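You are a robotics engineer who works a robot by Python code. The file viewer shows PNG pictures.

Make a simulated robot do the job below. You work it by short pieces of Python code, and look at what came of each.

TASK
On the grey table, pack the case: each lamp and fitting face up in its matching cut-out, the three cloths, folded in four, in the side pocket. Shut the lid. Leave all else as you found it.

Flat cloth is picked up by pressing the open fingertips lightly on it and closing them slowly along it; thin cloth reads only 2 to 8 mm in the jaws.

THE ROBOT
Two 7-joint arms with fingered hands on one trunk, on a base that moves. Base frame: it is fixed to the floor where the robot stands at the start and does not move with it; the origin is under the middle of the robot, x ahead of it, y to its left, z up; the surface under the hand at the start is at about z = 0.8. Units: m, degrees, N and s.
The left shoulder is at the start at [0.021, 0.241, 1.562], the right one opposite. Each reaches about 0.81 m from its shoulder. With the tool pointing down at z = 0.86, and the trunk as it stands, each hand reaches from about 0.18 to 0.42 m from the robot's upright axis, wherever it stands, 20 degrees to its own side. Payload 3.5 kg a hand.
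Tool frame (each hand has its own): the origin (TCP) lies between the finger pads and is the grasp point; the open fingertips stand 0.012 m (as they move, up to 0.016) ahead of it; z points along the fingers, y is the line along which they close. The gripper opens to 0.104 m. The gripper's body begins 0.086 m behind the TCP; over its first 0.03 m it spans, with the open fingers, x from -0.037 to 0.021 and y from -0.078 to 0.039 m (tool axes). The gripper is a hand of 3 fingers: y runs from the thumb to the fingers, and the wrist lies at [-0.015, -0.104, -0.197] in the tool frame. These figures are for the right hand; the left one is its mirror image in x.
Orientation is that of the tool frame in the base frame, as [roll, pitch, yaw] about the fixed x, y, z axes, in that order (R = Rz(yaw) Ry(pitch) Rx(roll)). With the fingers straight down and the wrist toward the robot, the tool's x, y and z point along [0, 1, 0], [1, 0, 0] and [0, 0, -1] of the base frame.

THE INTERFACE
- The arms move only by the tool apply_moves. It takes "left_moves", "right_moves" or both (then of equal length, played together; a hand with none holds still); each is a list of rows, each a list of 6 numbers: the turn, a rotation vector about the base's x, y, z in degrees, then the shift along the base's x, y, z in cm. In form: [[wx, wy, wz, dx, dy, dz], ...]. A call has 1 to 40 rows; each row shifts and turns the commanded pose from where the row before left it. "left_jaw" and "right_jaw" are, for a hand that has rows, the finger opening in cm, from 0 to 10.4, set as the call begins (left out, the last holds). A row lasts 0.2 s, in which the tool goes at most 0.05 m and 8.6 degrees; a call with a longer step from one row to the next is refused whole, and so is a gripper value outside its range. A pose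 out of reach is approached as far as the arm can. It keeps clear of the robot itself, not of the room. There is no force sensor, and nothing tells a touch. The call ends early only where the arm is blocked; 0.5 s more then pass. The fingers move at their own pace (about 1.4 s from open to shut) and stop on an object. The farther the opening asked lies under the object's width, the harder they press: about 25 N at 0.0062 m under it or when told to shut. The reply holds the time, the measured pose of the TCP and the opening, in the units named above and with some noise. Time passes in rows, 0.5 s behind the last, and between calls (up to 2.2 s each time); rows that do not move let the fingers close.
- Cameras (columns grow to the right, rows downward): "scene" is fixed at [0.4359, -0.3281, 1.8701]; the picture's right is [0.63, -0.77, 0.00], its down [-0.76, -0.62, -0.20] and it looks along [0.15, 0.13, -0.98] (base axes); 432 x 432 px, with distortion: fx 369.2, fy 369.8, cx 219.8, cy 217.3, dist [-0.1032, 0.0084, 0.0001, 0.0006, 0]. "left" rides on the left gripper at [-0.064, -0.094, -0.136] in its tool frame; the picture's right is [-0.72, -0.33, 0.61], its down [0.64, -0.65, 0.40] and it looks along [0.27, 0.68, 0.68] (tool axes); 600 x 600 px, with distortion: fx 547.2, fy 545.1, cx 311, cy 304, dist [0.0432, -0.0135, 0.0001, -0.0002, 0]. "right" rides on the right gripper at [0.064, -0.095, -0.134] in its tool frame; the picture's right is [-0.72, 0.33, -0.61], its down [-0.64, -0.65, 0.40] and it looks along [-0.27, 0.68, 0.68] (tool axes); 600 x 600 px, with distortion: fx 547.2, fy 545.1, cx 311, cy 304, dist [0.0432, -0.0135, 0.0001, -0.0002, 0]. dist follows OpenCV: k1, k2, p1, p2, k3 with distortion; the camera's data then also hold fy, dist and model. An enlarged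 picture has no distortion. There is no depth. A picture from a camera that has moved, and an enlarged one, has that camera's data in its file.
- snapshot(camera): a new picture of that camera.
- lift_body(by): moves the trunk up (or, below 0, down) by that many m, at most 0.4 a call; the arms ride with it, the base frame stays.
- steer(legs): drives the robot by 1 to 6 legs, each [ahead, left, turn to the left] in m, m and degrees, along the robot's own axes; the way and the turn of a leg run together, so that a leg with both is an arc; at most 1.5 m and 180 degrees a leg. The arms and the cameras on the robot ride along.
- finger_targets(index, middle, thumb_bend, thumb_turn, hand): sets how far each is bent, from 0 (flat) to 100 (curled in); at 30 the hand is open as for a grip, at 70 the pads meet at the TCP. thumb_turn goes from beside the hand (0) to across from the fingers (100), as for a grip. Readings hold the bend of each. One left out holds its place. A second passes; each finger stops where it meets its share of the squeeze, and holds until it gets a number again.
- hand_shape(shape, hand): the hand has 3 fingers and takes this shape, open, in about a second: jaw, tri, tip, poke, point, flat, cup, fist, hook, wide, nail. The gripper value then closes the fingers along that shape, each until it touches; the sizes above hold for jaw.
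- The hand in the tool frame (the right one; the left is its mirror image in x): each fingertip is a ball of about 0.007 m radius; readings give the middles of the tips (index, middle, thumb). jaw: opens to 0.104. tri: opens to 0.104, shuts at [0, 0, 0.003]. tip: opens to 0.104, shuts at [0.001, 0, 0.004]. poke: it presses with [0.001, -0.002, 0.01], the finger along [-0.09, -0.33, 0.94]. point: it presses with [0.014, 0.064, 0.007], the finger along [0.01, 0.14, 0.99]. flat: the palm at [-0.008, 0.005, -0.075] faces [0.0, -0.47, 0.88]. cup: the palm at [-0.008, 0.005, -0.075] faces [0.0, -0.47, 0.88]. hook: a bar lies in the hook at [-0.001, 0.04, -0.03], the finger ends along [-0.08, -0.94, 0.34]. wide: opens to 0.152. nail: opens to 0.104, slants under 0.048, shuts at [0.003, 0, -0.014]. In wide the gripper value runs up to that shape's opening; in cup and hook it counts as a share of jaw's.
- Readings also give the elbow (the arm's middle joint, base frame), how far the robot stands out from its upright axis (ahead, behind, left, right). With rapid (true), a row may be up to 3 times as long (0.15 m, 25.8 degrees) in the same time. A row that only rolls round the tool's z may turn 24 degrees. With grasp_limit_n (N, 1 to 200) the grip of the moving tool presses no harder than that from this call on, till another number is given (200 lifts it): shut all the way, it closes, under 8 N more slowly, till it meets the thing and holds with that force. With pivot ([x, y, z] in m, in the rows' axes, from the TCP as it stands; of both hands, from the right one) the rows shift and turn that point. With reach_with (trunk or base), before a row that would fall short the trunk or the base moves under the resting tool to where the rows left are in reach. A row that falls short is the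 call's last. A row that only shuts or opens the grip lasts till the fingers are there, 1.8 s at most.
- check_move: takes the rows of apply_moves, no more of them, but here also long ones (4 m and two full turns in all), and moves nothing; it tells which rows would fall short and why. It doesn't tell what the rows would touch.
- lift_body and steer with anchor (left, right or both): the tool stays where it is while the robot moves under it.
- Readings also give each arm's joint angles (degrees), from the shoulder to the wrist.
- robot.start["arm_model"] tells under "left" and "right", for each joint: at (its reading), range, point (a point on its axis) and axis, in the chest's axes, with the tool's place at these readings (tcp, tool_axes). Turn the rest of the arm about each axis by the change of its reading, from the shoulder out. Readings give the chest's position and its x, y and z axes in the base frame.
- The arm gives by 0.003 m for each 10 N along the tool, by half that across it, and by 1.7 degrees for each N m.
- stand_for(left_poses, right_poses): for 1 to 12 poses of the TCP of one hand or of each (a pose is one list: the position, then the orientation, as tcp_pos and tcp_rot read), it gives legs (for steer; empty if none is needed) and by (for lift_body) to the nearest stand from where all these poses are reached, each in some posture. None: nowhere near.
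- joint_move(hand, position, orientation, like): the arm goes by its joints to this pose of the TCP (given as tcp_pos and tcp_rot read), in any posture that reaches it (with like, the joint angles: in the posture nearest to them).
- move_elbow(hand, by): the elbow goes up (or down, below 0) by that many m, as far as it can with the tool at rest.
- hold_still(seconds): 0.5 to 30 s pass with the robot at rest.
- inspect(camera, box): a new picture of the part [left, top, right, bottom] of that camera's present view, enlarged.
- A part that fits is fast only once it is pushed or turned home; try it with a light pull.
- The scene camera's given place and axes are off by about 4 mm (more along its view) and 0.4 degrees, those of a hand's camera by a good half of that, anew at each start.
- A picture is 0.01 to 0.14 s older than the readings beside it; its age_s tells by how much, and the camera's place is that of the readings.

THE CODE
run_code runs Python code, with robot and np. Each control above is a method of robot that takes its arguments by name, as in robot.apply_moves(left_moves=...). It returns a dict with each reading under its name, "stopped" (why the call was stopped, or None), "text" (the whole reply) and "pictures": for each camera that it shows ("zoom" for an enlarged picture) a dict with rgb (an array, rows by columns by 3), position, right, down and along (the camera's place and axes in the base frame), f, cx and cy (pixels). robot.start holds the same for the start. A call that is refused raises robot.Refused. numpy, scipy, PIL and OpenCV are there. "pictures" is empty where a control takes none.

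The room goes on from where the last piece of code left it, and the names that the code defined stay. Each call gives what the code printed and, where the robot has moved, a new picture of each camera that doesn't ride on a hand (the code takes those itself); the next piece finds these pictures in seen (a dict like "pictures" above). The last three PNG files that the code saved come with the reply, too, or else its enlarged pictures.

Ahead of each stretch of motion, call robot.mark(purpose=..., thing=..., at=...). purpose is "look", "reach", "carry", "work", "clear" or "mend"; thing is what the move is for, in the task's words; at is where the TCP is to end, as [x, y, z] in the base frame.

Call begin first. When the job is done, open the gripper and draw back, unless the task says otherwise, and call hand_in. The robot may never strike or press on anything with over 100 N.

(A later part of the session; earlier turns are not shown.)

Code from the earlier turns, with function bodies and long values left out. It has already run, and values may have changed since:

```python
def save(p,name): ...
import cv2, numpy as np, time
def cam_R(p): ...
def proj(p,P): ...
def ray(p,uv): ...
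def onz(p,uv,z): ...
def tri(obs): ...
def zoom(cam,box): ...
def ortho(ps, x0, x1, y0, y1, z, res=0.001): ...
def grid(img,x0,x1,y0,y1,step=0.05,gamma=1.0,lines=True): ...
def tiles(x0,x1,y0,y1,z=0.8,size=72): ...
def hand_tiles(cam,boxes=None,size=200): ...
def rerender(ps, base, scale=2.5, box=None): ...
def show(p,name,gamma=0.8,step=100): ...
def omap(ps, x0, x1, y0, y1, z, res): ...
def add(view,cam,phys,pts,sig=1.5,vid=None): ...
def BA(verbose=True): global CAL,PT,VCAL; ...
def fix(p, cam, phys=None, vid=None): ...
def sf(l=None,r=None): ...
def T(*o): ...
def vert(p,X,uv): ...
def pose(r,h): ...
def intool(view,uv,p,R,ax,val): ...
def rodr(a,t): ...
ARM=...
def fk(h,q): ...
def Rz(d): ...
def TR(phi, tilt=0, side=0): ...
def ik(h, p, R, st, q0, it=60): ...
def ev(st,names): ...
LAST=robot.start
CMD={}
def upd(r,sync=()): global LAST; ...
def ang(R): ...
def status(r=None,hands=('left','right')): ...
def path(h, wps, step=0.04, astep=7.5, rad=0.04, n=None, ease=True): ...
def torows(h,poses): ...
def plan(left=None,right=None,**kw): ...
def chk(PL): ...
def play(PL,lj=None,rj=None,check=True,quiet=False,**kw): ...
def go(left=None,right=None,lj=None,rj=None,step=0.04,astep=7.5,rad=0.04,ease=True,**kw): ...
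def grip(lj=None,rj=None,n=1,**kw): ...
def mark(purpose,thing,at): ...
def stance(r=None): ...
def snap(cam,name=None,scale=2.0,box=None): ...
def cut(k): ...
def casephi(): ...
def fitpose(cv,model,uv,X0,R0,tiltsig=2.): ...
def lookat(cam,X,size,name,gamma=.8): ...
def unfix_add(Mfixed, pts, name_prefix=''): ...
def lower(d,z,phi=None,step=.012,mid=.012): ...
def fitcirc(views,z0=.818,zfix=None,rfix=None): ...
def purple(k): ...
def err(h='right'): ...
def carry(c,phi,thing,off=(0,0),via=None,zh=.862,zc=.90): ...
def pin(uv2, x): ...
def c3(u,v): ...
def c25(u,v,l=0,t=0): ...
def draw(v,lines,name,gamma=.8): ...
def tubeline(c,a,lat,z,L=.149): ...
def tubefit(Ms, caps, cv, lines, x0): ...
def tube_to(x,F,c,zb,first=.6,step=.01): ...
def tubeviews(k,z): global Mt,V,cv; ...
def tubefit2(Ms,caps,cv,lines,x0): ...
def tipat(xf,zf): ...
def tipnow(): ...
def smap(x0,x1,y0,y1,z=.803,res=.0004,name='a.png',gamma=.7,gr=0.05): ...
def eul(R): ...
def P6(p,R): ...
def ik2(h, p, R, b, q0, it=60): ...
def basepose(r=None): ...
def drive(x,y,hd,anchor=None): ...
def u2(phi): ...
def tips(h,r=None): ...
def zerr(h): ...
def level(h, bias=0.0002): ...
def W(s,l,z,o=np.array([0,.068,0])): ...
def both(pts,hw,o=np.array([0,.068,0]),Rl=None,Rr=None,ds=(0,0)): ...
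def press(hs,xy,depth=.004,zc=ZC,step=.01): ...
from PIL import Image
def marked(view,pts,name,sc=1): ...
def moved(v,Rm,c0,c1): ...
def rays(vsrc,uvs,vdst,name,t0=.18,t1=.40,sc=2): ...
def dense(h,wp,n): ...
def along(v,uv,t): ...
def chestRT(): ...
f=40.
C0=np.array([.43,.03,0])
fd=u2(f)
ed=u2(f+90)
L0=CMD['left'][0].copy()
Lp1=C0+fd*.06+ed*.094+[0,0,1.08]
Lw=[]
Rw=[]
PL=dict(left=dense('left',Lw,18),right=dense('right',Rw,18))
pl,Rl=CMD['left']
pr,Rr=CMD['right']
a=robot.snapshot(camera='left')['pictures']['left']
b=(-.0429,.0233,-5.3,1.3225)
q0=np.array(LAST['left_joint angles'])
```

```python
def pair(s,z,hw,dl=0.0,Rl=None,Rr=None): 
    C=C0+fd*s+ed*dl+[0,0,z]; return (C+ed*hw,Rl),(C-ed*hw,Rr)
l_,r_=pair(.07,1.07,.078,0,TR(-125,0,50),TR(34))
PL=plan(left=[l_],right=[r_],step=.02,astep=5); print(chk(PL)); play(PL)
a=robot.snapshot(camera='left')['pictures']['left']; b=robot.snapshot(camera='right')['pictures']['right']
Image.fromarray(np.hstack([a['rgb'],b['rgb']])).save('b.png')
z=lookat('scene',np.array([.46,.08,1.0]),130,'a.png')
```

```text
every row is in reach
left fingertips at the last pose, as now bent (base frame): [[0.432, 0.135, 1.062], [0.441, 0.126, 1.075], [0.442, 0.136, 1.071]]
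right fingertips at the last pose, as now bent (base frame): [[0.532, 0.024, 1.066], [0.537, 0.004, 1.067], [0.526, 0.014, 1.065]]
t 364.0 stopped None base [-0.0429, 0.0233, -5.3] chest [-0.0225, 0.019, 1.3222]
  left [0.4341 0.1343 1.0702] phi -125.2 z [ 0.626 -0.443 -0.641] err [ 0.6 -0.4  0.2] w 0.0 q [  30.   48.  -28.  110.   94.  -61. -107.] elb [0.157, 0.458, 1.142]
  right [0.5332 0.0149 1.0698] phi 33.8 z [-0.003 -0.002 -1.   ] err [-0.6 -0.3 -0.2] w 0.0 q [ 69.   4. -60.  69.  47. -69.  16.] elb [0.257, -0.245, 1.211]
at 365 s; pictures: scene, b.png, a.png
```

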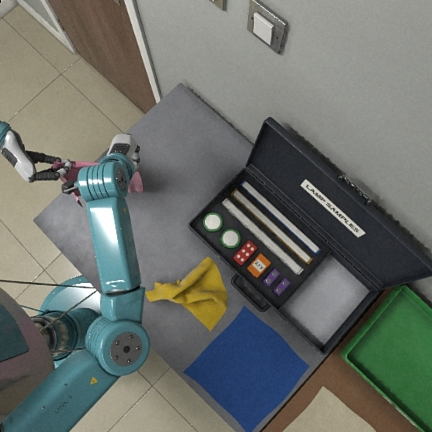

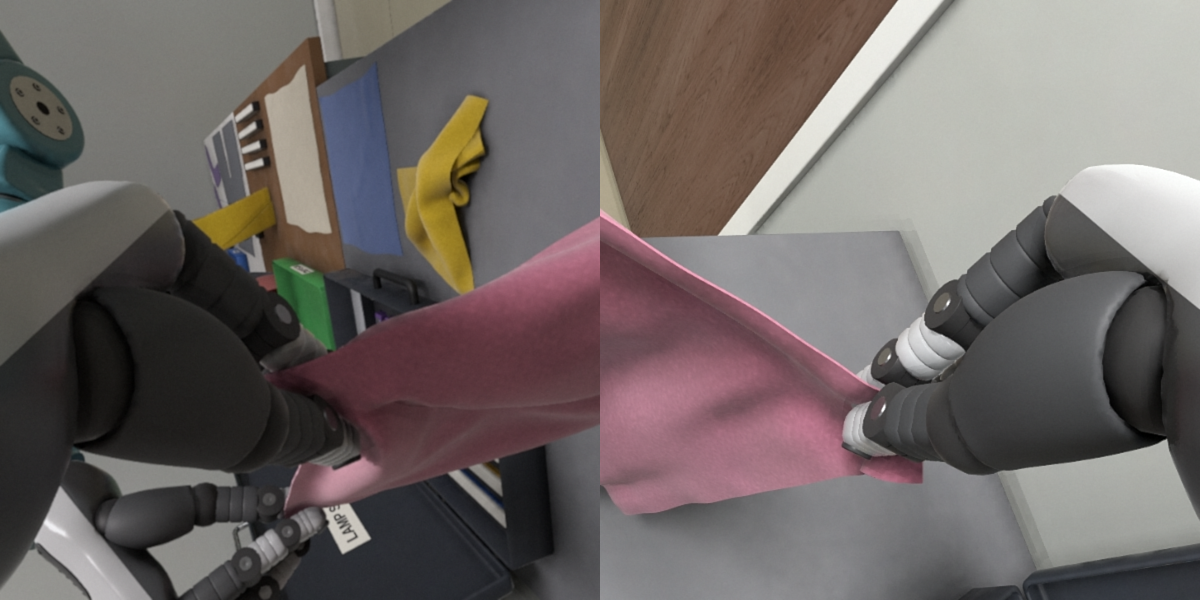

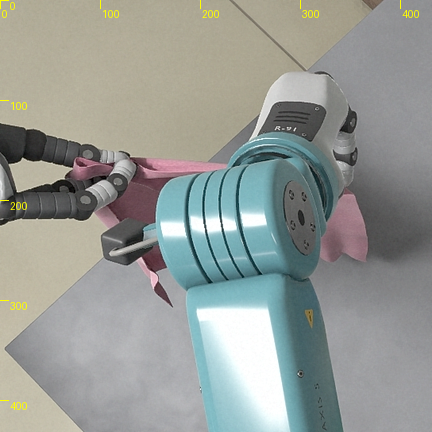

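```python
pts=[(.07,1.02),(-.025,.92),(-.115,.862)]
PL=plan(left=[pair(s,z,.081)[0] for s,z in pts],right=[pair(s,z,.081)[1] for s,z in pts],step=.02,rad=.03); print(chk(PL))
mark('work','pink cloth',pair(-.115,.862,.081)[1][0]); play(PL)
v=smap(.24,.62,-.17,.23)
a=robot.snapshot(camera='left')['pictures']['left']; b=robot.snapshot(camera='right')['pictures']['right']
Image.fromarray(np.hstack([a['rgb'],b['rgb']])).save('b.png')
```

```text
every row is in reach
left fingertips at the last pose, as now bent (base frame): [[0.289, 0.018, 0.854], [0.298, 0.009, 0.867], [0.298, 0.019, 0.863]]
right fingertips at the last pose, as now bent (base frame): [[0.392, -0.098, 0.857], [0.397, -0.117, 0.858], [0.386, -0.108, 0.856]]
t 368.6 stopped None base [-0.0429, 0.0233, -5.3] chest [-0.0224, 0.0191, 1.3224]
  left [0.2913 0.0172 0.8624] phi -125.1 z [ 0.629 -0.442 -0.64 ] err [ 1.5 -0.9  0.4] w 0.0 q [   4.   31.  -44.  106.   65.  -37. -115.] elb [0.056, 0.392, 1.053]
  right [ 0.3924 -0.1051  0.8611] phi 33.8 z [-0.002  0.    -1.   ] err [-1.6  0.9 -0.9] w 0.0 q [ 37.  32. -65.  96.  31. -50.  22.] elb [0.124, -0.375, 1.105]
at 369 s; pictures: scene, a.png, b.png
```

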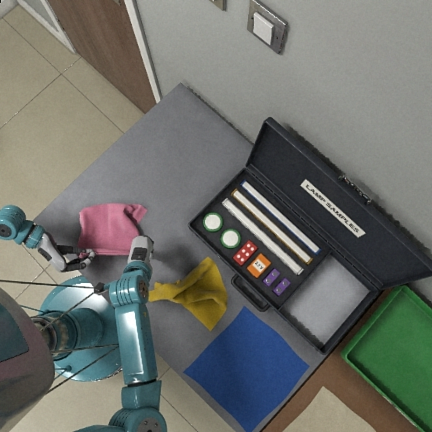

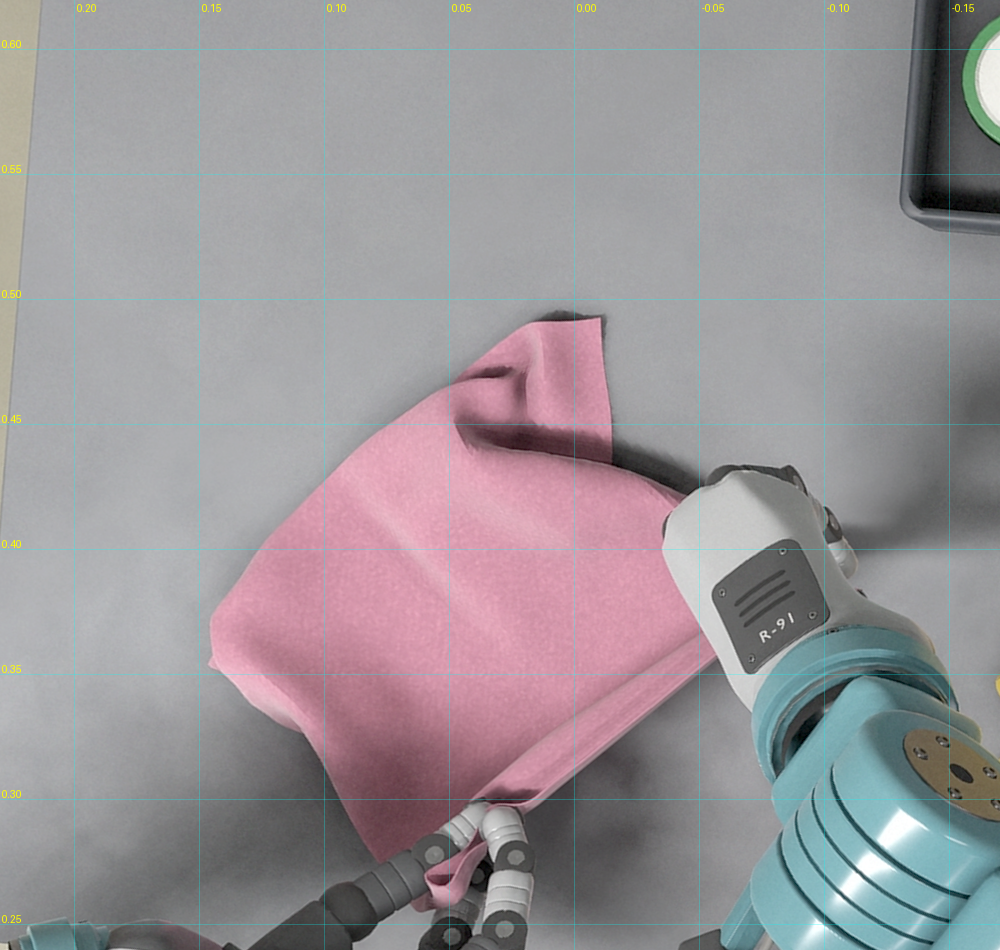

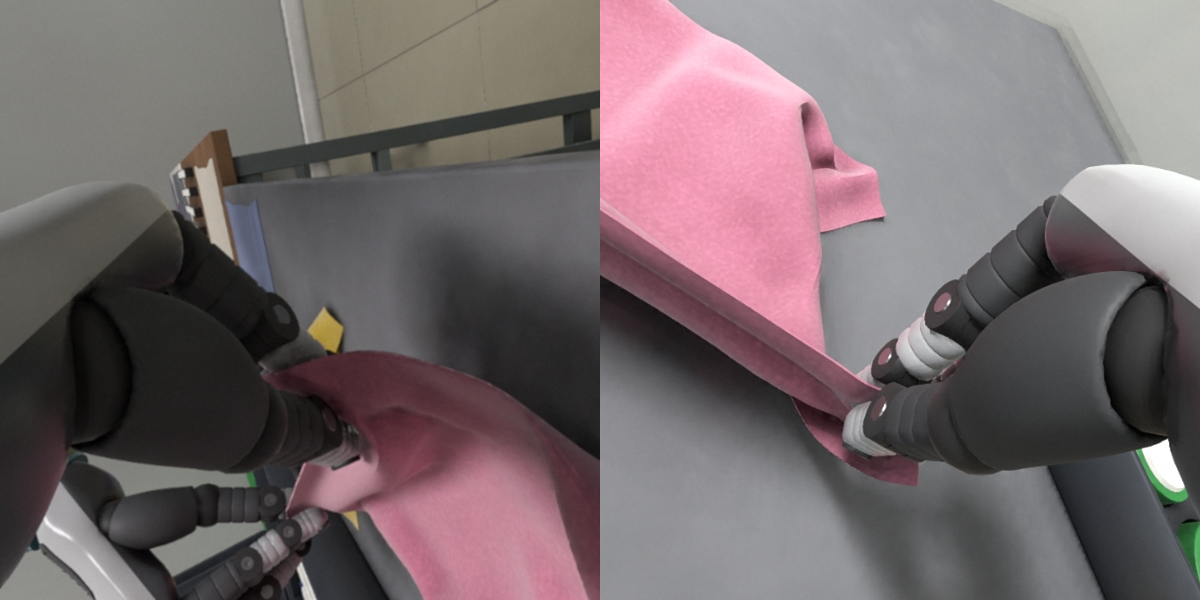

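```python
z=lookat('scene',pose(LAST,'left')[0]+np.array([0.01,0,0]),52,'a.png')
Image.fromarray(z['rgb']).resize((864,864),Image.BICUBIC).save('a.png')
z2=robot.inspect(camera='left',box=[200,300,460,560])['pictures']['zoom']; show(z2,'b.png')
```

```text
at 369 s; pictures: a.png, b.png
```

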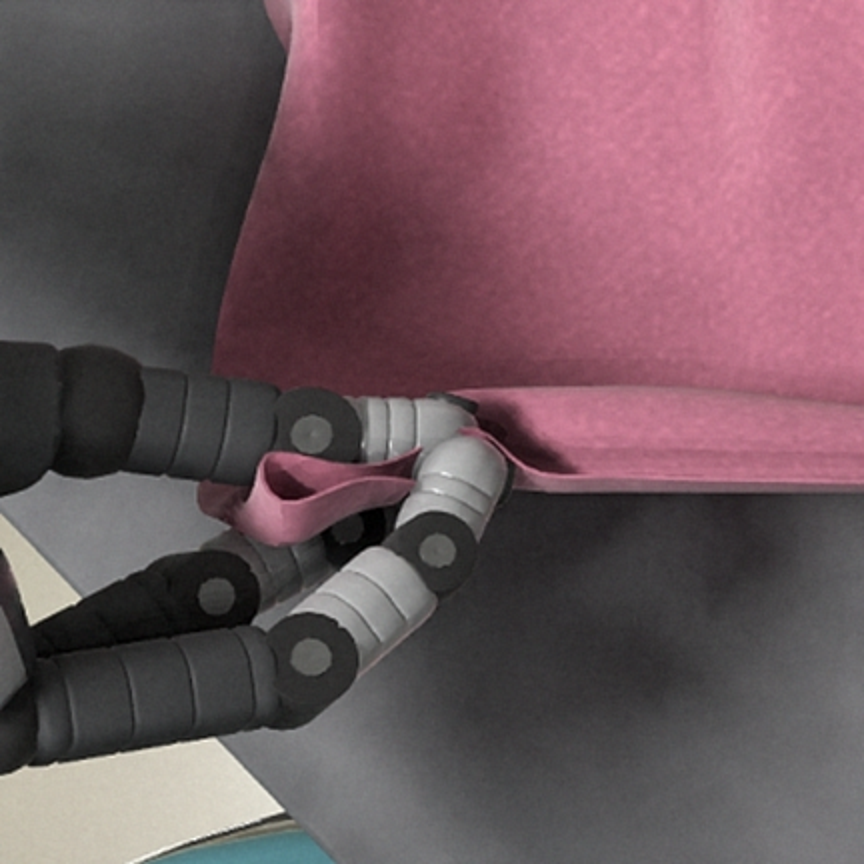

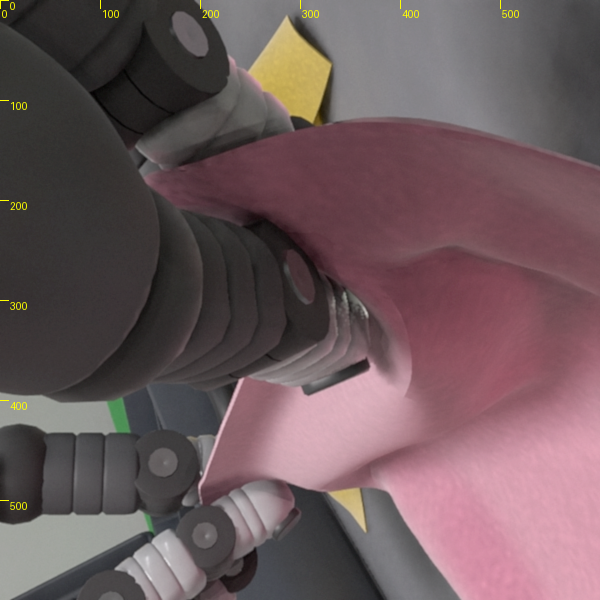

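```python
pl,Rl=CMD['left']
grip(lj=0,n=2,grasp_limit_n=1.5)
play(plan(left=[(pl+ed*.015,None)],step=.005),check=False); status()
z=lookat('scene',pose(LAST,'left')[0]+np.array([0.01,0,0]),52,'a.png')
```

```text
t 369.5 stopped None base [-0.0429, 0.0233, -5.3] chest [-0.0225, 0.019, 1.3223]
  left [0.291  0.0169 0.8621] phi -125.1 z [ 0.629 -0.442 -0.64 ] err [ 1.2 -1.2  0.1] w 0.0 q [   4.   31.  -44.  106.   65.  -36. -115.] elb [0.056, 0.392, 1.053]
t 370.9 stopped None base [-0.0429, 0.0233, -5.3] chest [-0.0225, 0.0189, 1.3223]
  left [0.2845 0.0251 0.8639] phi -125.1 z [ 0.633 -0.446 -0.633] err [ 4.3 -4.5  1.9] w 0.0 q [   2.   33.  -44.  108.   66.  -35. -116.] elb [0.05, 0.402, 1.057]
t 370.9 stopped None base [-0.0429, 0.0233, -5.3] chest [-0.0225, 0.0189, 1.3223]
  left [0.2845 0.0251 0.8639] phi -125.1 z [ 0.633 -0.446 -0.633] err [ 4.3 -4.5  1.9] w 0.0 q [   2.   33.  -44.  108.   66.  -35. -116.] elb [0.05, 0.402, 1.057]
  right [ 0.3886 -0.1006  0.8611] phi 34.2 z [-0.007  0.008 -1.   ] err [-5.4  5.4 -0.9] w 0.0 q [ 37.  32. -66.  96.  31. -50.  22.] elb [0.123, -0.375, 1.104]
at 371 s; pictures: scene, a.png
```

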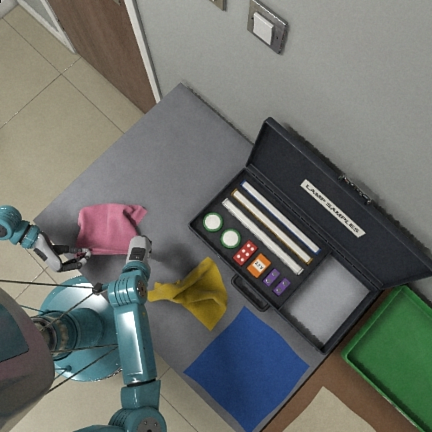

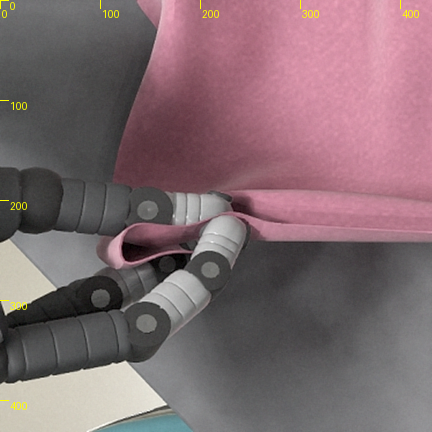

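```python
b=(-.0429,.0233,-5.3,1.3225)
for ph,sd in ((110,-40),(120,-30),(100,-45)):
  out=[]; q=np.array(LAST['right_joint angles'])
  for nm,s,z in (('hang',.07,1.06),('low',-.13,.87),('end',.04,.83)):
    C=np.array([.47,.03,0])+u2(-45)*s+[0,0,z]
    q,e,m,pts=ik2('right',C-u2(45)*.1,TR(ph,0,sd),b,q); out.append((float(round(e,3)),round(m),q.round().astype(int).tolist()))
  print(ph,sd,out)
q=np.array([40,20,-55,60,70,-50,-40.]);out=[]
for nm,s,z in (('hang',.07,1.06),('low',-.13,.87),('end',.04,.83)):
    C=np.array([.47,.03,0])+u2(-45)*s+[0,0,z]
    q,e,m,pts=ik2('left',C+u2(45)*.1,TR(-50),b,q); out.append((float(round(e,3)),round(m),q.round().astype(int).tolist()))
print(out); print(ik2('left',[.468,.018,.8125],TR(-85),b,q)[:3])
play(plan(left=[(pl,None)],step=.01),check=False,lj=4.5,grasp_limit_n=15,quiet=True)
grip(lj=4.5,n=1,quiet=True)
go(left=[(pl-Rl[:,2]*.05+[0,0,.02],None)],step=.02)
a=robot.snapshot(camera='left')['pictures']['left']; Image.fromarray(a['rgb']).save('b.png')
v=smap(.22,.56,-.14,.20)
```

```text
110 -40 [(0.0, 43, [70, 43, -78, 101, 96, -41, -84]), (0.0, 42, [39, 26, -84, 102, 35, -30, -50]), (0.0, 23, [71, 24, -124, 72, 22, 14, -7])]
120 -30 [(0.0, 52, [69, 35, -68, 88, 104, -63, -94]), (0.0, 45, [46, 22, -83, 95, 67, -39, -74]), (0.0, 43, [46, 20, -67, 60, 98, -52, -123])]
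100 -45 [(0.0, 34, [71, 46, -84, 110, 70, -30, -56]), (0.0, 40, [30, 24, -80, 104, 7, -33, -31]), (0.0, 45, [56, 30, -102, 79, 37, 0, -37])]
[(0.0, 39, [70, 16, -54, 60, 63, -65, -13]), (0.0, 54, [35, 45, -54, 90, 60, -43, -14]), (0.0, 13, [58, 1, -51, 15, 78, -37, -54])]
(array([ 49.4689,   5.8347, -56.778 ,  38.0406,  80.109 , -52.074 , -70.9678]), np.float64(3.486526715695996e-16), np.float64(28.834721127084112))
t 374.6 stopped None base [-0.0429, 0.0233, -5.3] chest [-0.0224, 0.0187, 1.3224]
  left [0.2592 0.0391 0.914 ] phi -125.9 z [ 0.62  -0.45  -0.643] err [ 0.7 -1.  -0.1] w 0.0499 q [  -1.   39.  -41.  122.   59.  -40. -105.] elb [0.037, 0.429, 1.073]
at 377 s; pictures: scene, b.png, a.png
```

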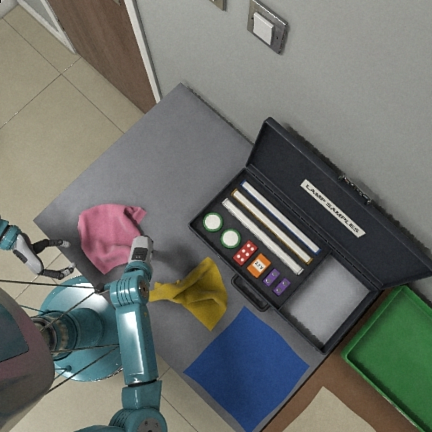

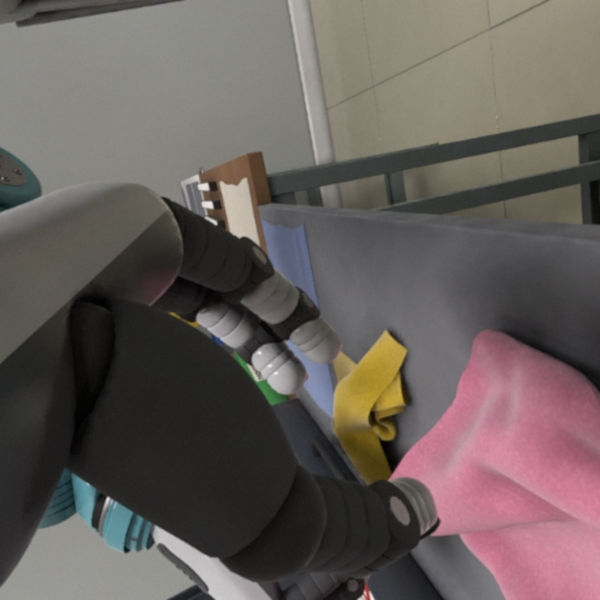

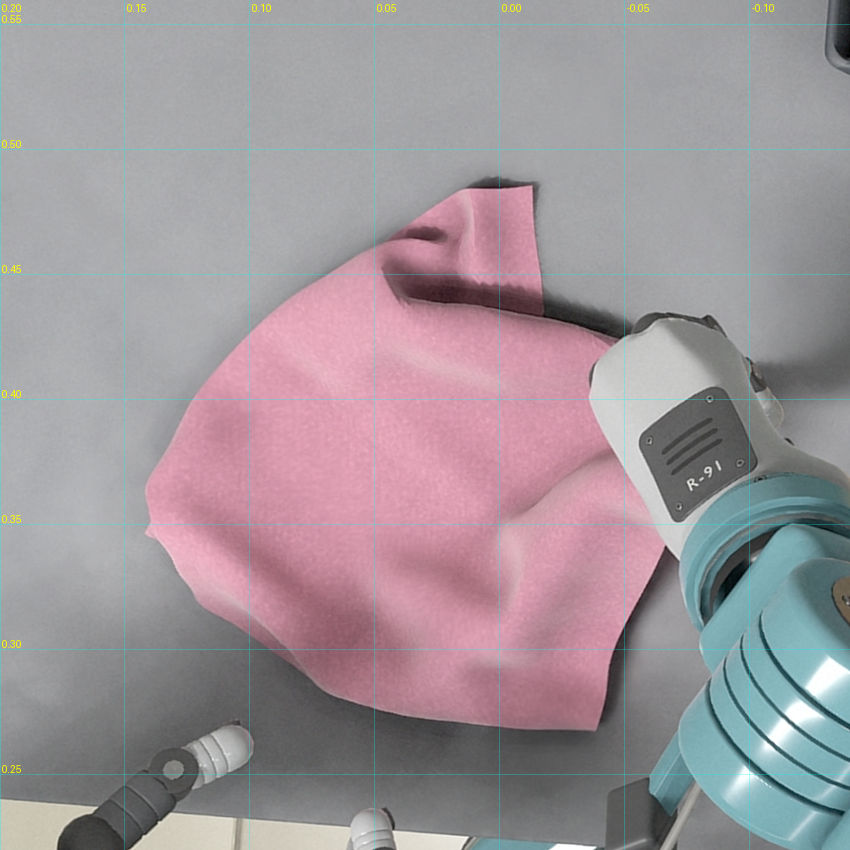

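```python
PL=plan(left=[(np.array([.33,.10,.95]),TR(-105,0,25)),(np.array([.45,.07,.89]),TR(-75,1))],right=[(np.array([.36,-.11,.89]),TR(75,0,-10)),(np.array([.325,-.115,.895]),TR(112,0,-30))],step=.03,astep=6.5); print(chk(PL))
mark('mend','pink cloth',[.46,.016,.8125]); play(PL,lj=2.8)
a=robot.snapshot(camera='left')['pictures']['left']; b=robot.snapshot(camera='right')['pictures']['right']
Image.fromarray(np.hstack([a['rgb'],b['rgb']])).save('b.png')
v=smap(.22,.56,-.14,.20)
```

```text
every row is in reach
left fingertips at the last pose, as now bent (base frame): [[0.453, 0.039, 0.887], [0.469, 0.044, 0.887], [0.443, 0.098, 0.887]]
right fingertips at the last pose, as now bent (base frame): [[0.319, -0.112, 0.886], [0.336, -0.115, 0.898], [0.326, -0.121, 0.889]]
t 383.2 stopped None base [-0.0429, 0.0233, -5.3] chest [-0.0227, 0.0191, 1.3231]
  left [0.4498 0.0691 0.8902] phi -75.2 z [ 0.002 -0.014 -1.   ] err [-0.2 -0.9  0.2] w 0.0285 q [ 32.  15. -30.  78.  53. -71. -48.] elb [0.189, 0.304, 1.076]
  right [ 0.3245 -0.1144  0.8944] phi 111.8 z [ 0.466  0.189 -0.864] err [-0.5  0.6 -0.6] w 0.0 q [ 52.  49. -88. 106.  88. -30. -88.] elb [0.123, -0.446, 1.18]
at 383 s; pictures: scene, b.png, a.png
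```

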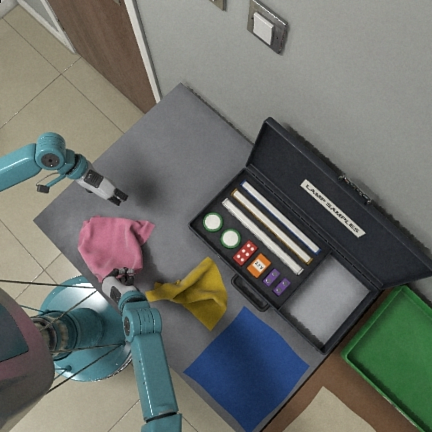

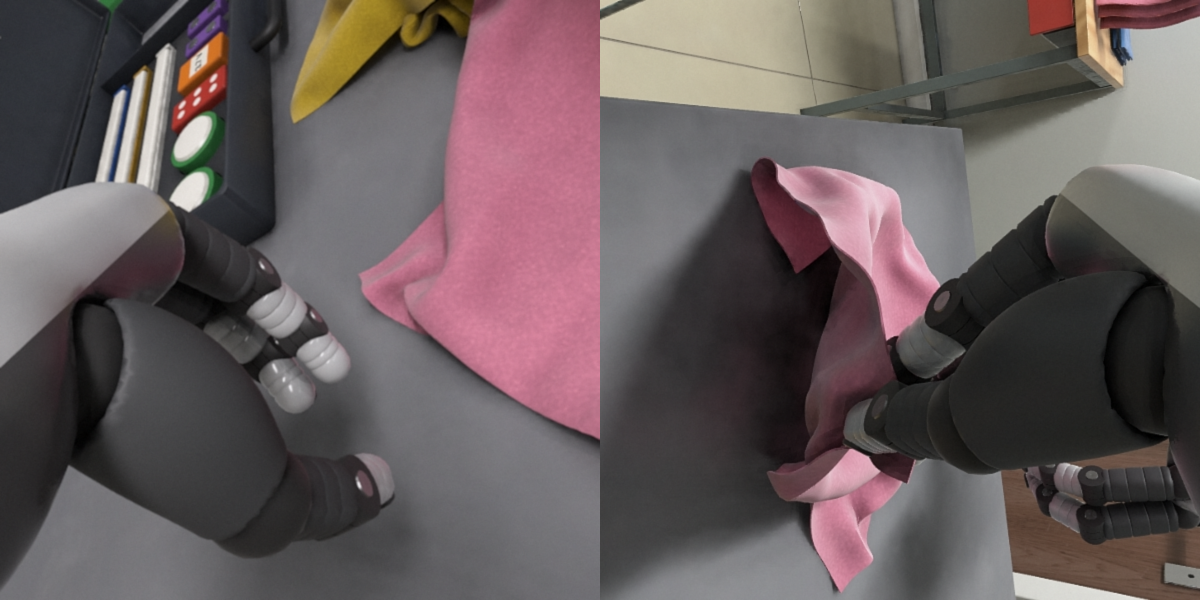

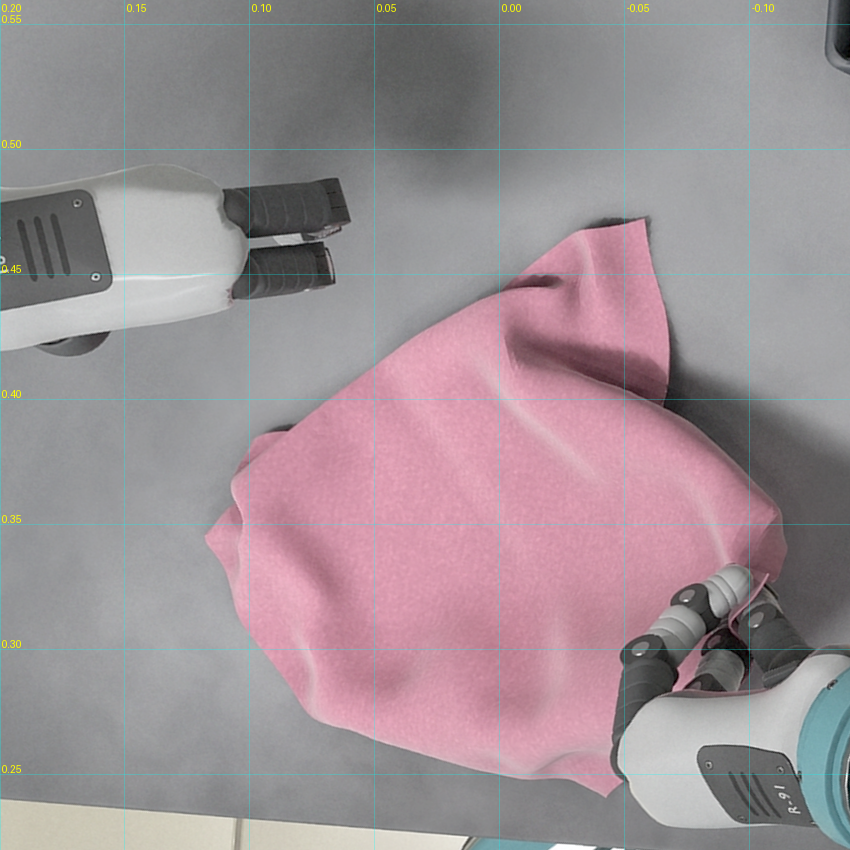

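```python
PL=plan(left=[(np.array([.446,-.022,.86]),TR(-70,1)),(np.array([.4455,-.031,.836]),None)],step=.025,rad=.015); print(chk(PL)); play(PL)
print(tips('left'))
a=robot.snapshot(camera='left')['pictures']['left']; af=fix(a,'left')
marked(af,[[*t[:2],.804] for t in tips('left')],'b.png')
```

```text
every row is in reach
left fingertips at the last pose, as now bent (base frame): [[0.448, -0.054, 0.833], [0.464, -0.048, 0.833], [0.439, -0.011, 0.833]]
t 385.0 stopped None base [-0.0429, 0.0233, -5.3] chest [-0.0225, 0.0188, 1.3225]
  left [ 0.4459 -0.0326  0.8365] phi -70.2 z [ 0.001 -0.014 -1.   ] err [ 0.4 -1.6  0.5] w 0.0288 q [ 35.   1. -37.  60.  44. -56. -42.] elb [0.196, 0.229, 1.077]
[[ 0.4466 -0.0549  0.8331]
 [ 0.4626 -0.0487  0.8333]
 [ 0.4381 -0.0112  0.8334]]
at 385 s; pictures: scene, b.png
```

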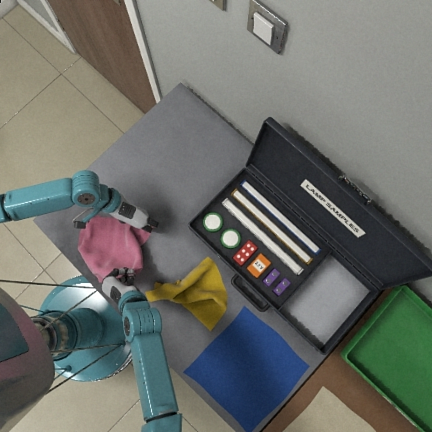

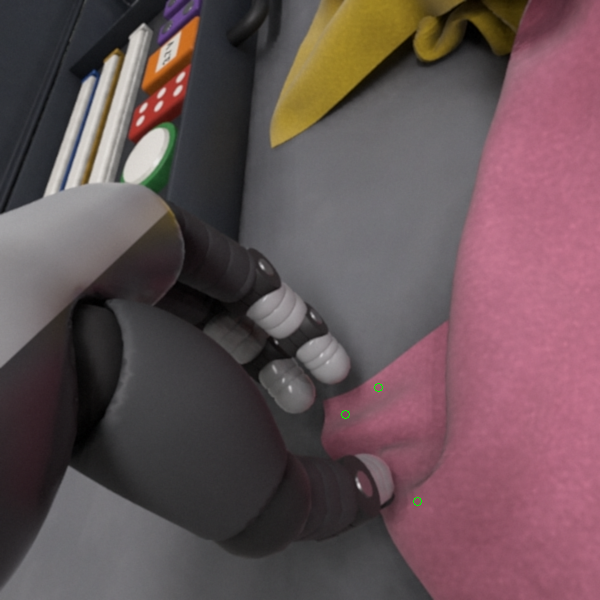

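```python
press(['left'],dict(left=(.4475,-.031)),depth=.003)
grip(lj=0,n=4,grasp_limit_n=10)
p,R=CMD['left']
go(left=[(p+[0,0,.05],None)],step=.015)
a=robot.snapshot(camera='left')['pictures']['left']; b=robot.snapshot(camera='right')['pictures']['right']
Image.fromarray(np.hstack([a['rgb'],b['rgb']])).save('b.png')
z=lookat('scene',np.array([.42,-.03,.84]),90,'a.png')
```

```text
left level by -0.0
t 386.2 stopped None base [-0.0429, 0.0233, -5.3] chest [-0.023, 0.0191, 1.3226]
  left [ 0.4488 -0.0319  0.8128] phi -70.1 z [ 0.003 -0.014 -1.   ] err [ 1.6 -2.   4.3] w 0.0298 q [ 36.  -1. -37.  52.  46. -52. -47.] elb [0.199, 0.219, 1.081]
left [[ 0.4495 -0.0542  0.8094]
 [ 0.4656 -0.048   0.8096]
 [ 0.4408 -0.0102  0.8098]]
t 387.7 stopped None base [-0.0429, 0.0233, -5.3] chest [-0.0231, 0.019, 1.3226]
  left [ 0.4491 -0.032   0.8133] phi -70.1 z [ 0.008 -0.017 -1.   ] err [ 1.9 -2.1  4.8] w 0.0 q [ 36.  -1. -37.  53.  46. -51. -47.] elb [0.198, 0.22, 1.08]
t 389.4 stopped None base [-0.0429, 0.0233, -5.3] chest [-0.0225, 0.019, 1.3225]
  left [ 0.4478 -0.0305  0.859 ] phi -70.1 z [ 0.005 -0.013 -1.   ] err [ 0.6 -0.6  0.5] w 0.0 q [ 35.   2. -37.  66.  43. -60. -39.] elb [0.197, 0.236, 1.078]
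at 390 s; pictures: scene, b.png, a.png
```

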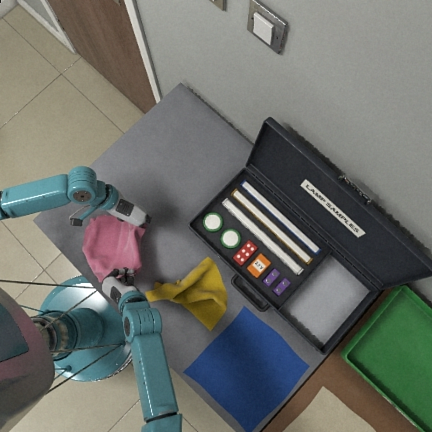

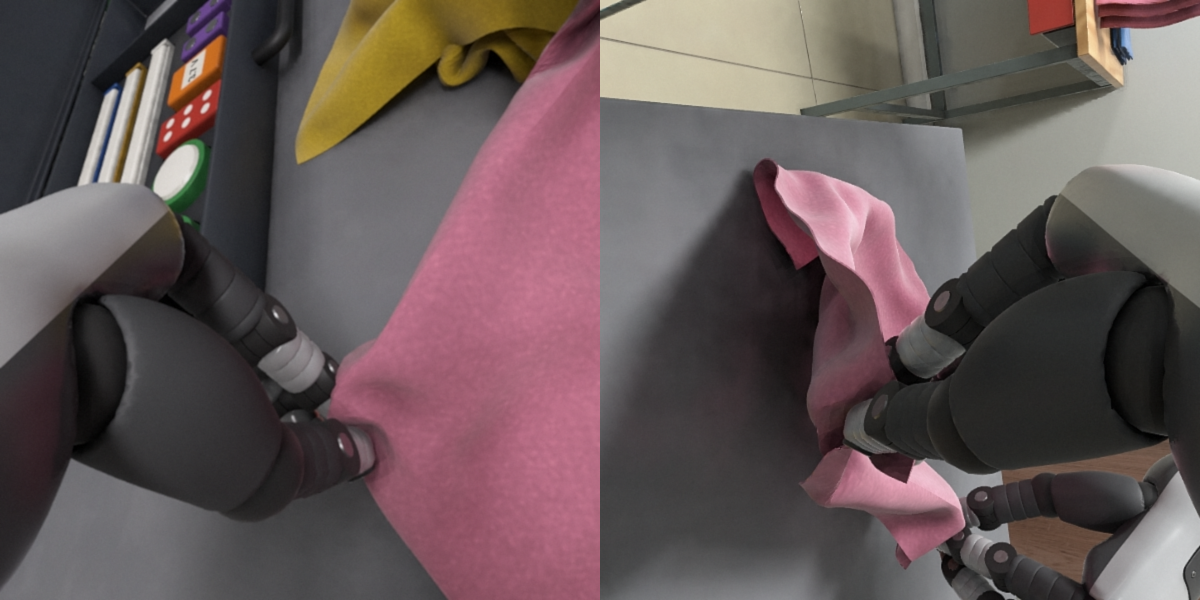

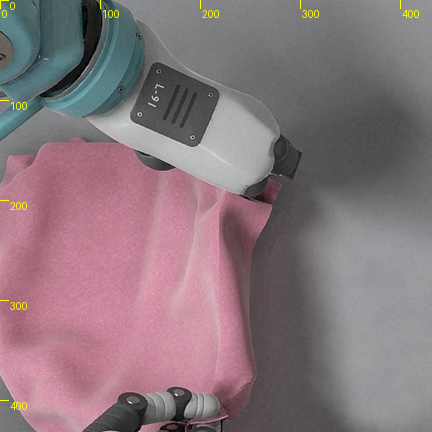

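```python
f=-45.; fd=u2(f); ed=u2(f+90); C0=np.array([.455,.025,0])
l_,r_=pair(.06,1.075,.083,0,TR(-52),TR(116,0,-33))
PL=plan(left=[(np.array([.47,-.01,.97]),TR(-62)),l_],right=[(np.array([.36,-.11,.98]),TR(114,0,-32)),r_],step=.03,astep=5); print(chk(PL)); play(PL)
def tension():
    el=pose(LAST,'left')[0]-CMD['left'][0]; er=pose(LAST,'right')[0]-CMD['right'][0]; d=CMD['left'][0]-CMD['right'][0]; d/=np.linalg.norm(d)
    return float((er-el)@d)
print(tension())
a=robot.snapshot(camera='left')['pictures']['left']; b=robot.snapshot(camera='right')['pictures']['right']
Image.fromarray(np.hstack([a['rgb'],b['rgb']])).save('b.png')
z=lookat('scene',np.array([.5,-.02,1.0]),130,'a.png')
```

```text
every row is in reach
left fingertips at the last pose, as now bent (base frame): [[0.554, 0.036, 1.071], [0.563, 0.049, 1.073], [0.551, 0.05, 1.072]]
right fingertips at the last pose, as now bent (base frame): [[0.433, -0.073, 1.066], [0.45, -0.075, 1.079], [0.441, -0.082, 1.069]]
t 392.4 stopped None base [-0.0429, 0.0233, -5.3] chest [-0.0225, 0.0189, 1.3223]
  left [0.5564 0.0399 1.0752] phi -52.0 z [ 0.002  0.006 -1.   ] err [ 0.3 -1.4  0.2] w 0.0 q [ 59.  10. -34.  72.  47. -80. -14.] elb [0.283, 0.271, 1.174]
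  right [ 0.4383 -0.0759  1.0752] phi 115.9 z [ 0.49   0.241 -0.838] err [-0.4  0.2  0.2] w 0.0 q [ 74.  39. -77.  97. 103. -52. -86.] elb [0.201, -0.41, 1.243]
0.0006077238804665322
at 394 s; pictures: scene, b.png, a.png
```

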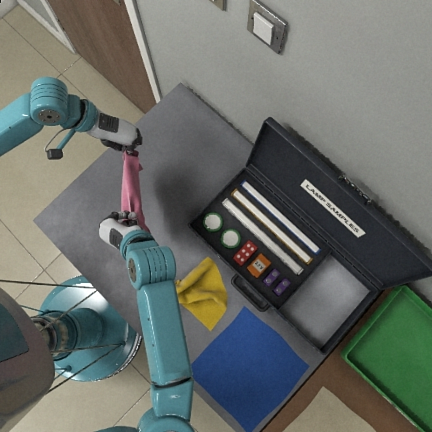

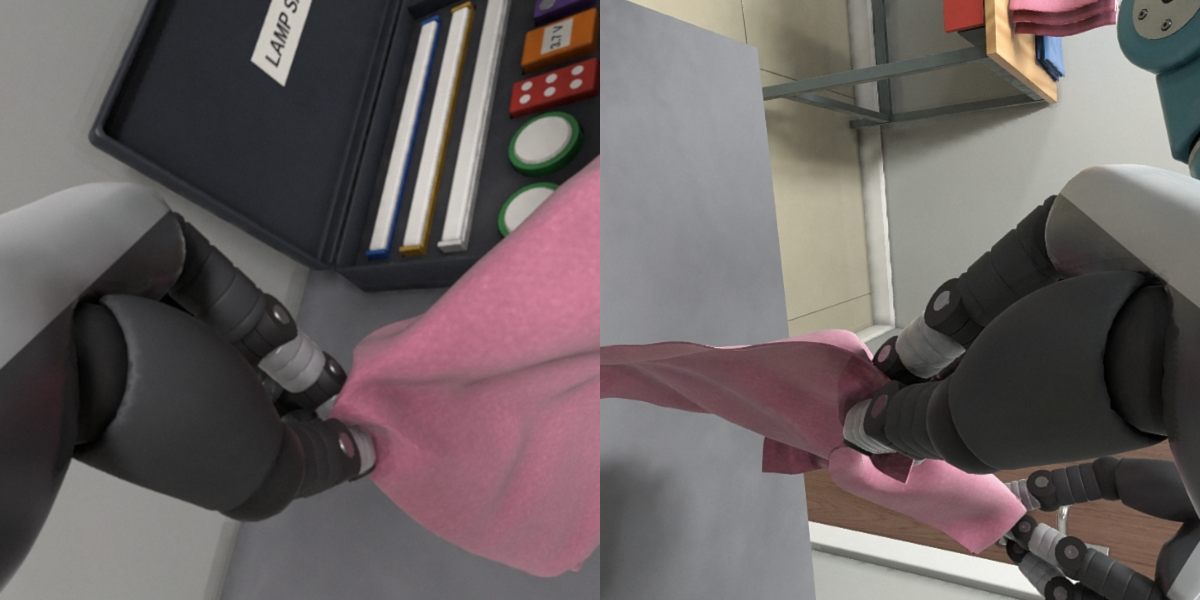

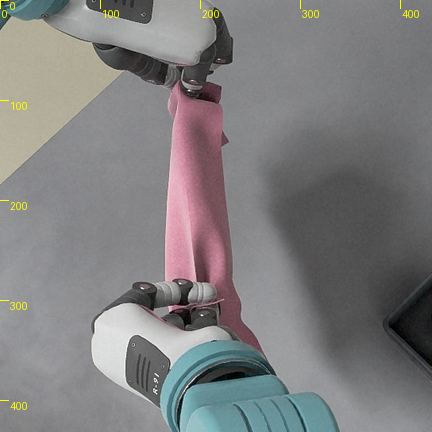

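```python
hw=.083
for dh in (.007,.005,.004,.003):
    hw+=dh; l_,r_=pair(.06,1.075,hw); play(plan(left=[l_],right=[r_],step=.01),check=False,quiet=True); t=tension(); print(hw,t)
    if t>.002: break
a=robot.snapshot(camera='left')['pictures']['left']; b=robot.snapshot(camera='right')['pictures']['right']
Image.fromarray(np.hstack([a['rgb'],b['rgb']])).save('b.png')
z=lookat('scene',np.array([.5,-.02,1.0]),130,'a.png')
```

```text
0.09000000000000001 0.0011019843598034547
0.09500000000000001 0.002899545698039528
at 399 s; pictures: scene, b.png, a.png
```

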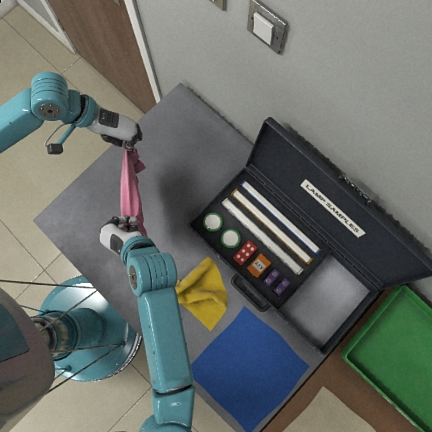

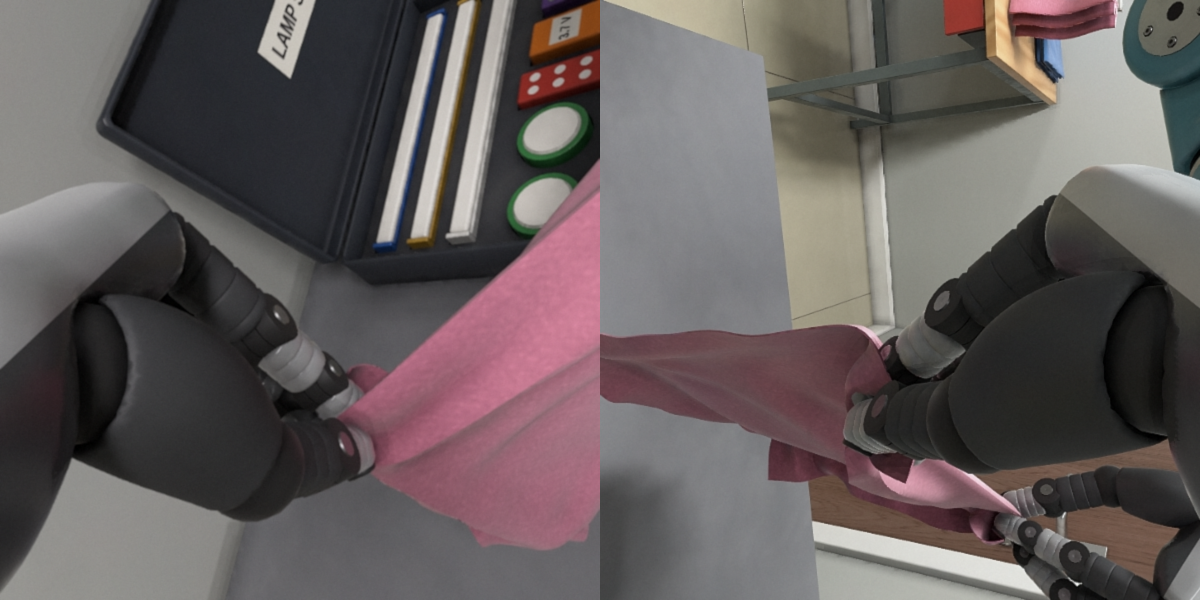

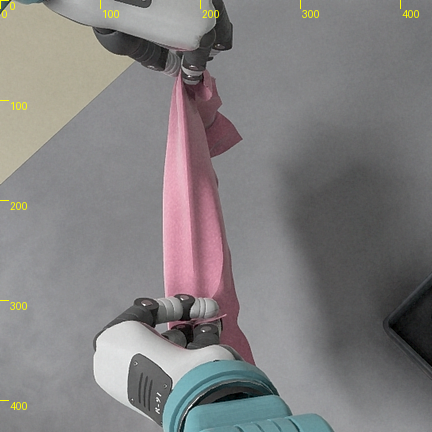

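```python
hw=.0938
pts=[(.065,1.02),(-.03,.92),(-.12,.858)]
PL=plan(left=[pair(s,z,hw)[0] for s,z in pts],right=[pair(s,z,hw)[1] for s,z in pts],step=.02,rad=.03); print(chk(PL))
mark('work','pink cloth',pair(-.12,.858,hw)[1][0]); play(PL)
v=smap(.24,.62,-.17,.23)
a=robot.snapshot(camera='left')['pictures']['left']; b=robot.snapshot(camera='right')['pictures']['right']
Image.fromarray(np.hstack([a['rgb'],b['rgb']])).save('b.png')
```

```text
every row is in reach
left fingertips at the last pose, as now bent (base frame): [[0.434, 0.17, 0.854], [0.443, 0.184, 0.856], [0.431, 0.184, 0.855]]
right fingertips at the last pose, as now bent (base frame): [[0.298, 0.046, 0.849], [0.315, 0.044, 0.862], [0.306, 0.038, 0.852]]
t 402.8 stopped None base [-0.0429, 0.0233, -5.3] chest [-0.0223, 0.0189, 1.322]
  left [0.4371 0.1747 0.8583] phi -52.1 z [ 0.002  0.004 -1.   ] err [ 0.6 -1.5  0.3] w 0.0 q [ 20.  31. -30.  90.  51. -57. -27.] elb [0.135, 0.39, 1.075]
  right [0.3043 0.0438 0.8578] phi 115.8 z [ 0.492  0.241 -0.837] err [ 0.5  0.3 -0.2] w 0.0 q [ 47.  25. -91.  97.  57. -29. -62.] elb [0.166, -0.34, 1.116]
at 403 s; pictures: scene, a.png, b.png
```

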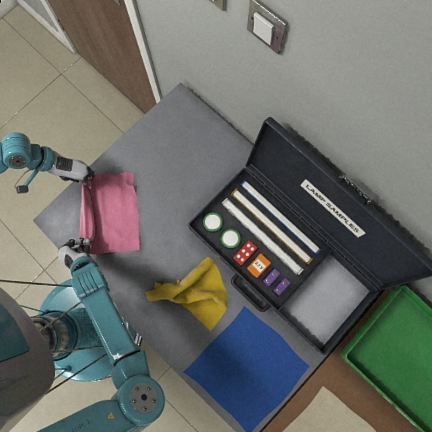

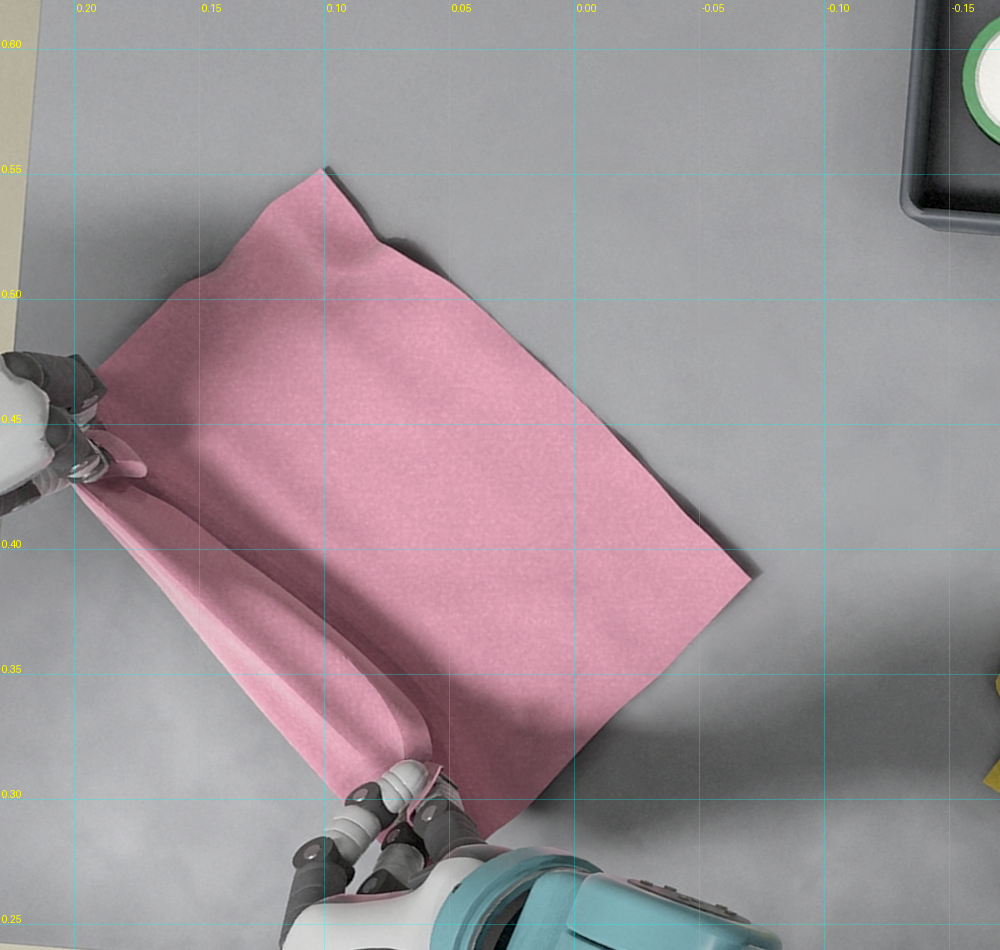

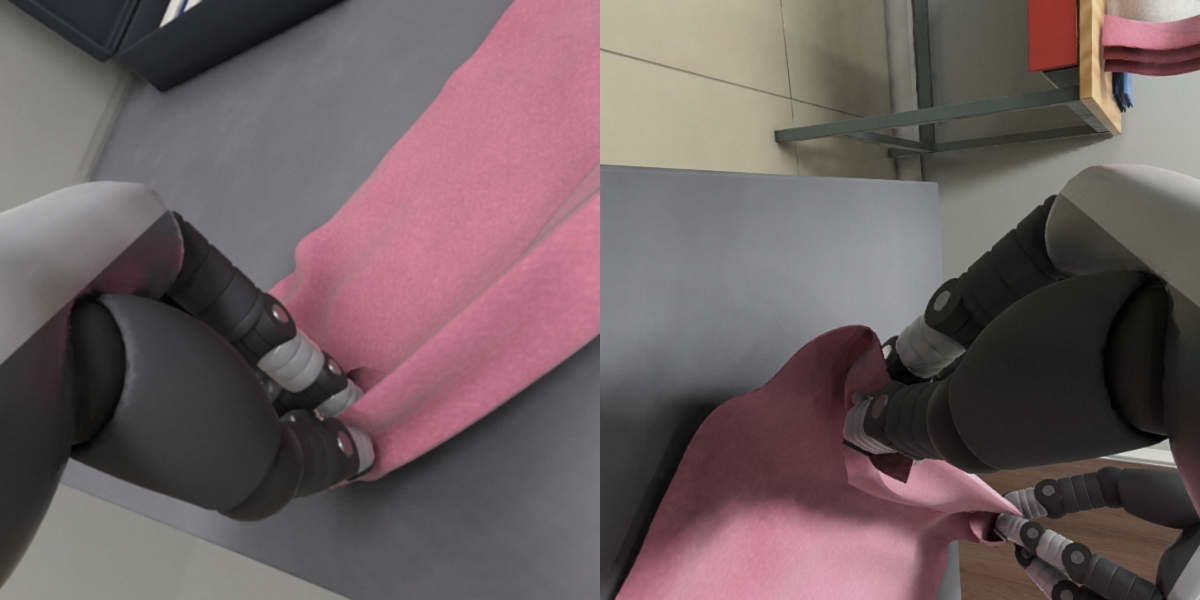

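```python
def Q(s,l,z): return C0+fd*s+ed*l+[0,0,z]
Lp=[(-.10,.872),(-.058,.862),(-.034,.846),(-.038,.832)]; Rp=[(-.088,.893),(-.036,.876),(-.008,.85),(-.011,.834)]
PL=dict(left=dense('left',[(Q(s,.091-.001*i,z),TR(-52,4*(i+1))) for i,(s,z) in enumerate(Lp)],12),right=dense('right',[(Q(s,-.095,z),TR(116,0,-33)) for s,z in Rp],12)); print(chk(PL))
print([round(np.linalg.norm(a_[0]-b_[0]),3) for a_,b_ in zip(PL['left'],PL['right'])])
mark('work','pink cloth',Q(-.011,-.095,.834)); play(PL)
v=smap(.26,.60,-.13,.23)
a=robot.snapshot(camera='left')['pictures']['left']; b=robot.snapshot(camera='right')['pictures']['right']
Image.fromarray(np.hstack([a['rgb'],b['rgb']])).save('b.png')
```

```text
every row is in reach
left fingertips at the last pose, as now bent (base frame): [[0.489, 0.107, 0.829], [0.497, 0.121, 0.829], [0.486, 0.121, 0.826]]
right fingertips at the last pose, as now bent (base frame): [[0.374, -0.032, 0.825], [0.391, -0.034, 0.838], [0.382, -0.04, 0.828]]
[np.float64(0.187), np.float64(0.187), np.float64(0.187), np.float64(0.187), np.float64(0.187), np.float64(0.187), np.float64(0.186), np.float64(0.186), np.float64(0.186), np.float64(0.185), np.float64(0.185), np.float64(0.185)]
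t 405.8 stopped None base [-0.0429, 0.0233, -5.3] chest [-0.0224, 0.019, 1.322]
  left [0.4906 0.1129 0.8325] phi -52.1 z [ 0.171 -0.216 -0.961] err [ 0.2 -1.2  0.5] w 0.0 q [ 24.  20. -29.  70.  66. -38. -50.] elb [0.153, 0.338, 1.062]
  right [ 0.3798 -0.0347  0.8336] phi 115.8 z [ 0.492  0.241 -0.837] err [-0.2 -0.3 -0.4] w 0.0 q [  50.   28.  -87.   79.   97.  -30. -106.] elb [0.17, -0.356, 1.13]
at 406 s; pictures: scene, a.png, b.png
```

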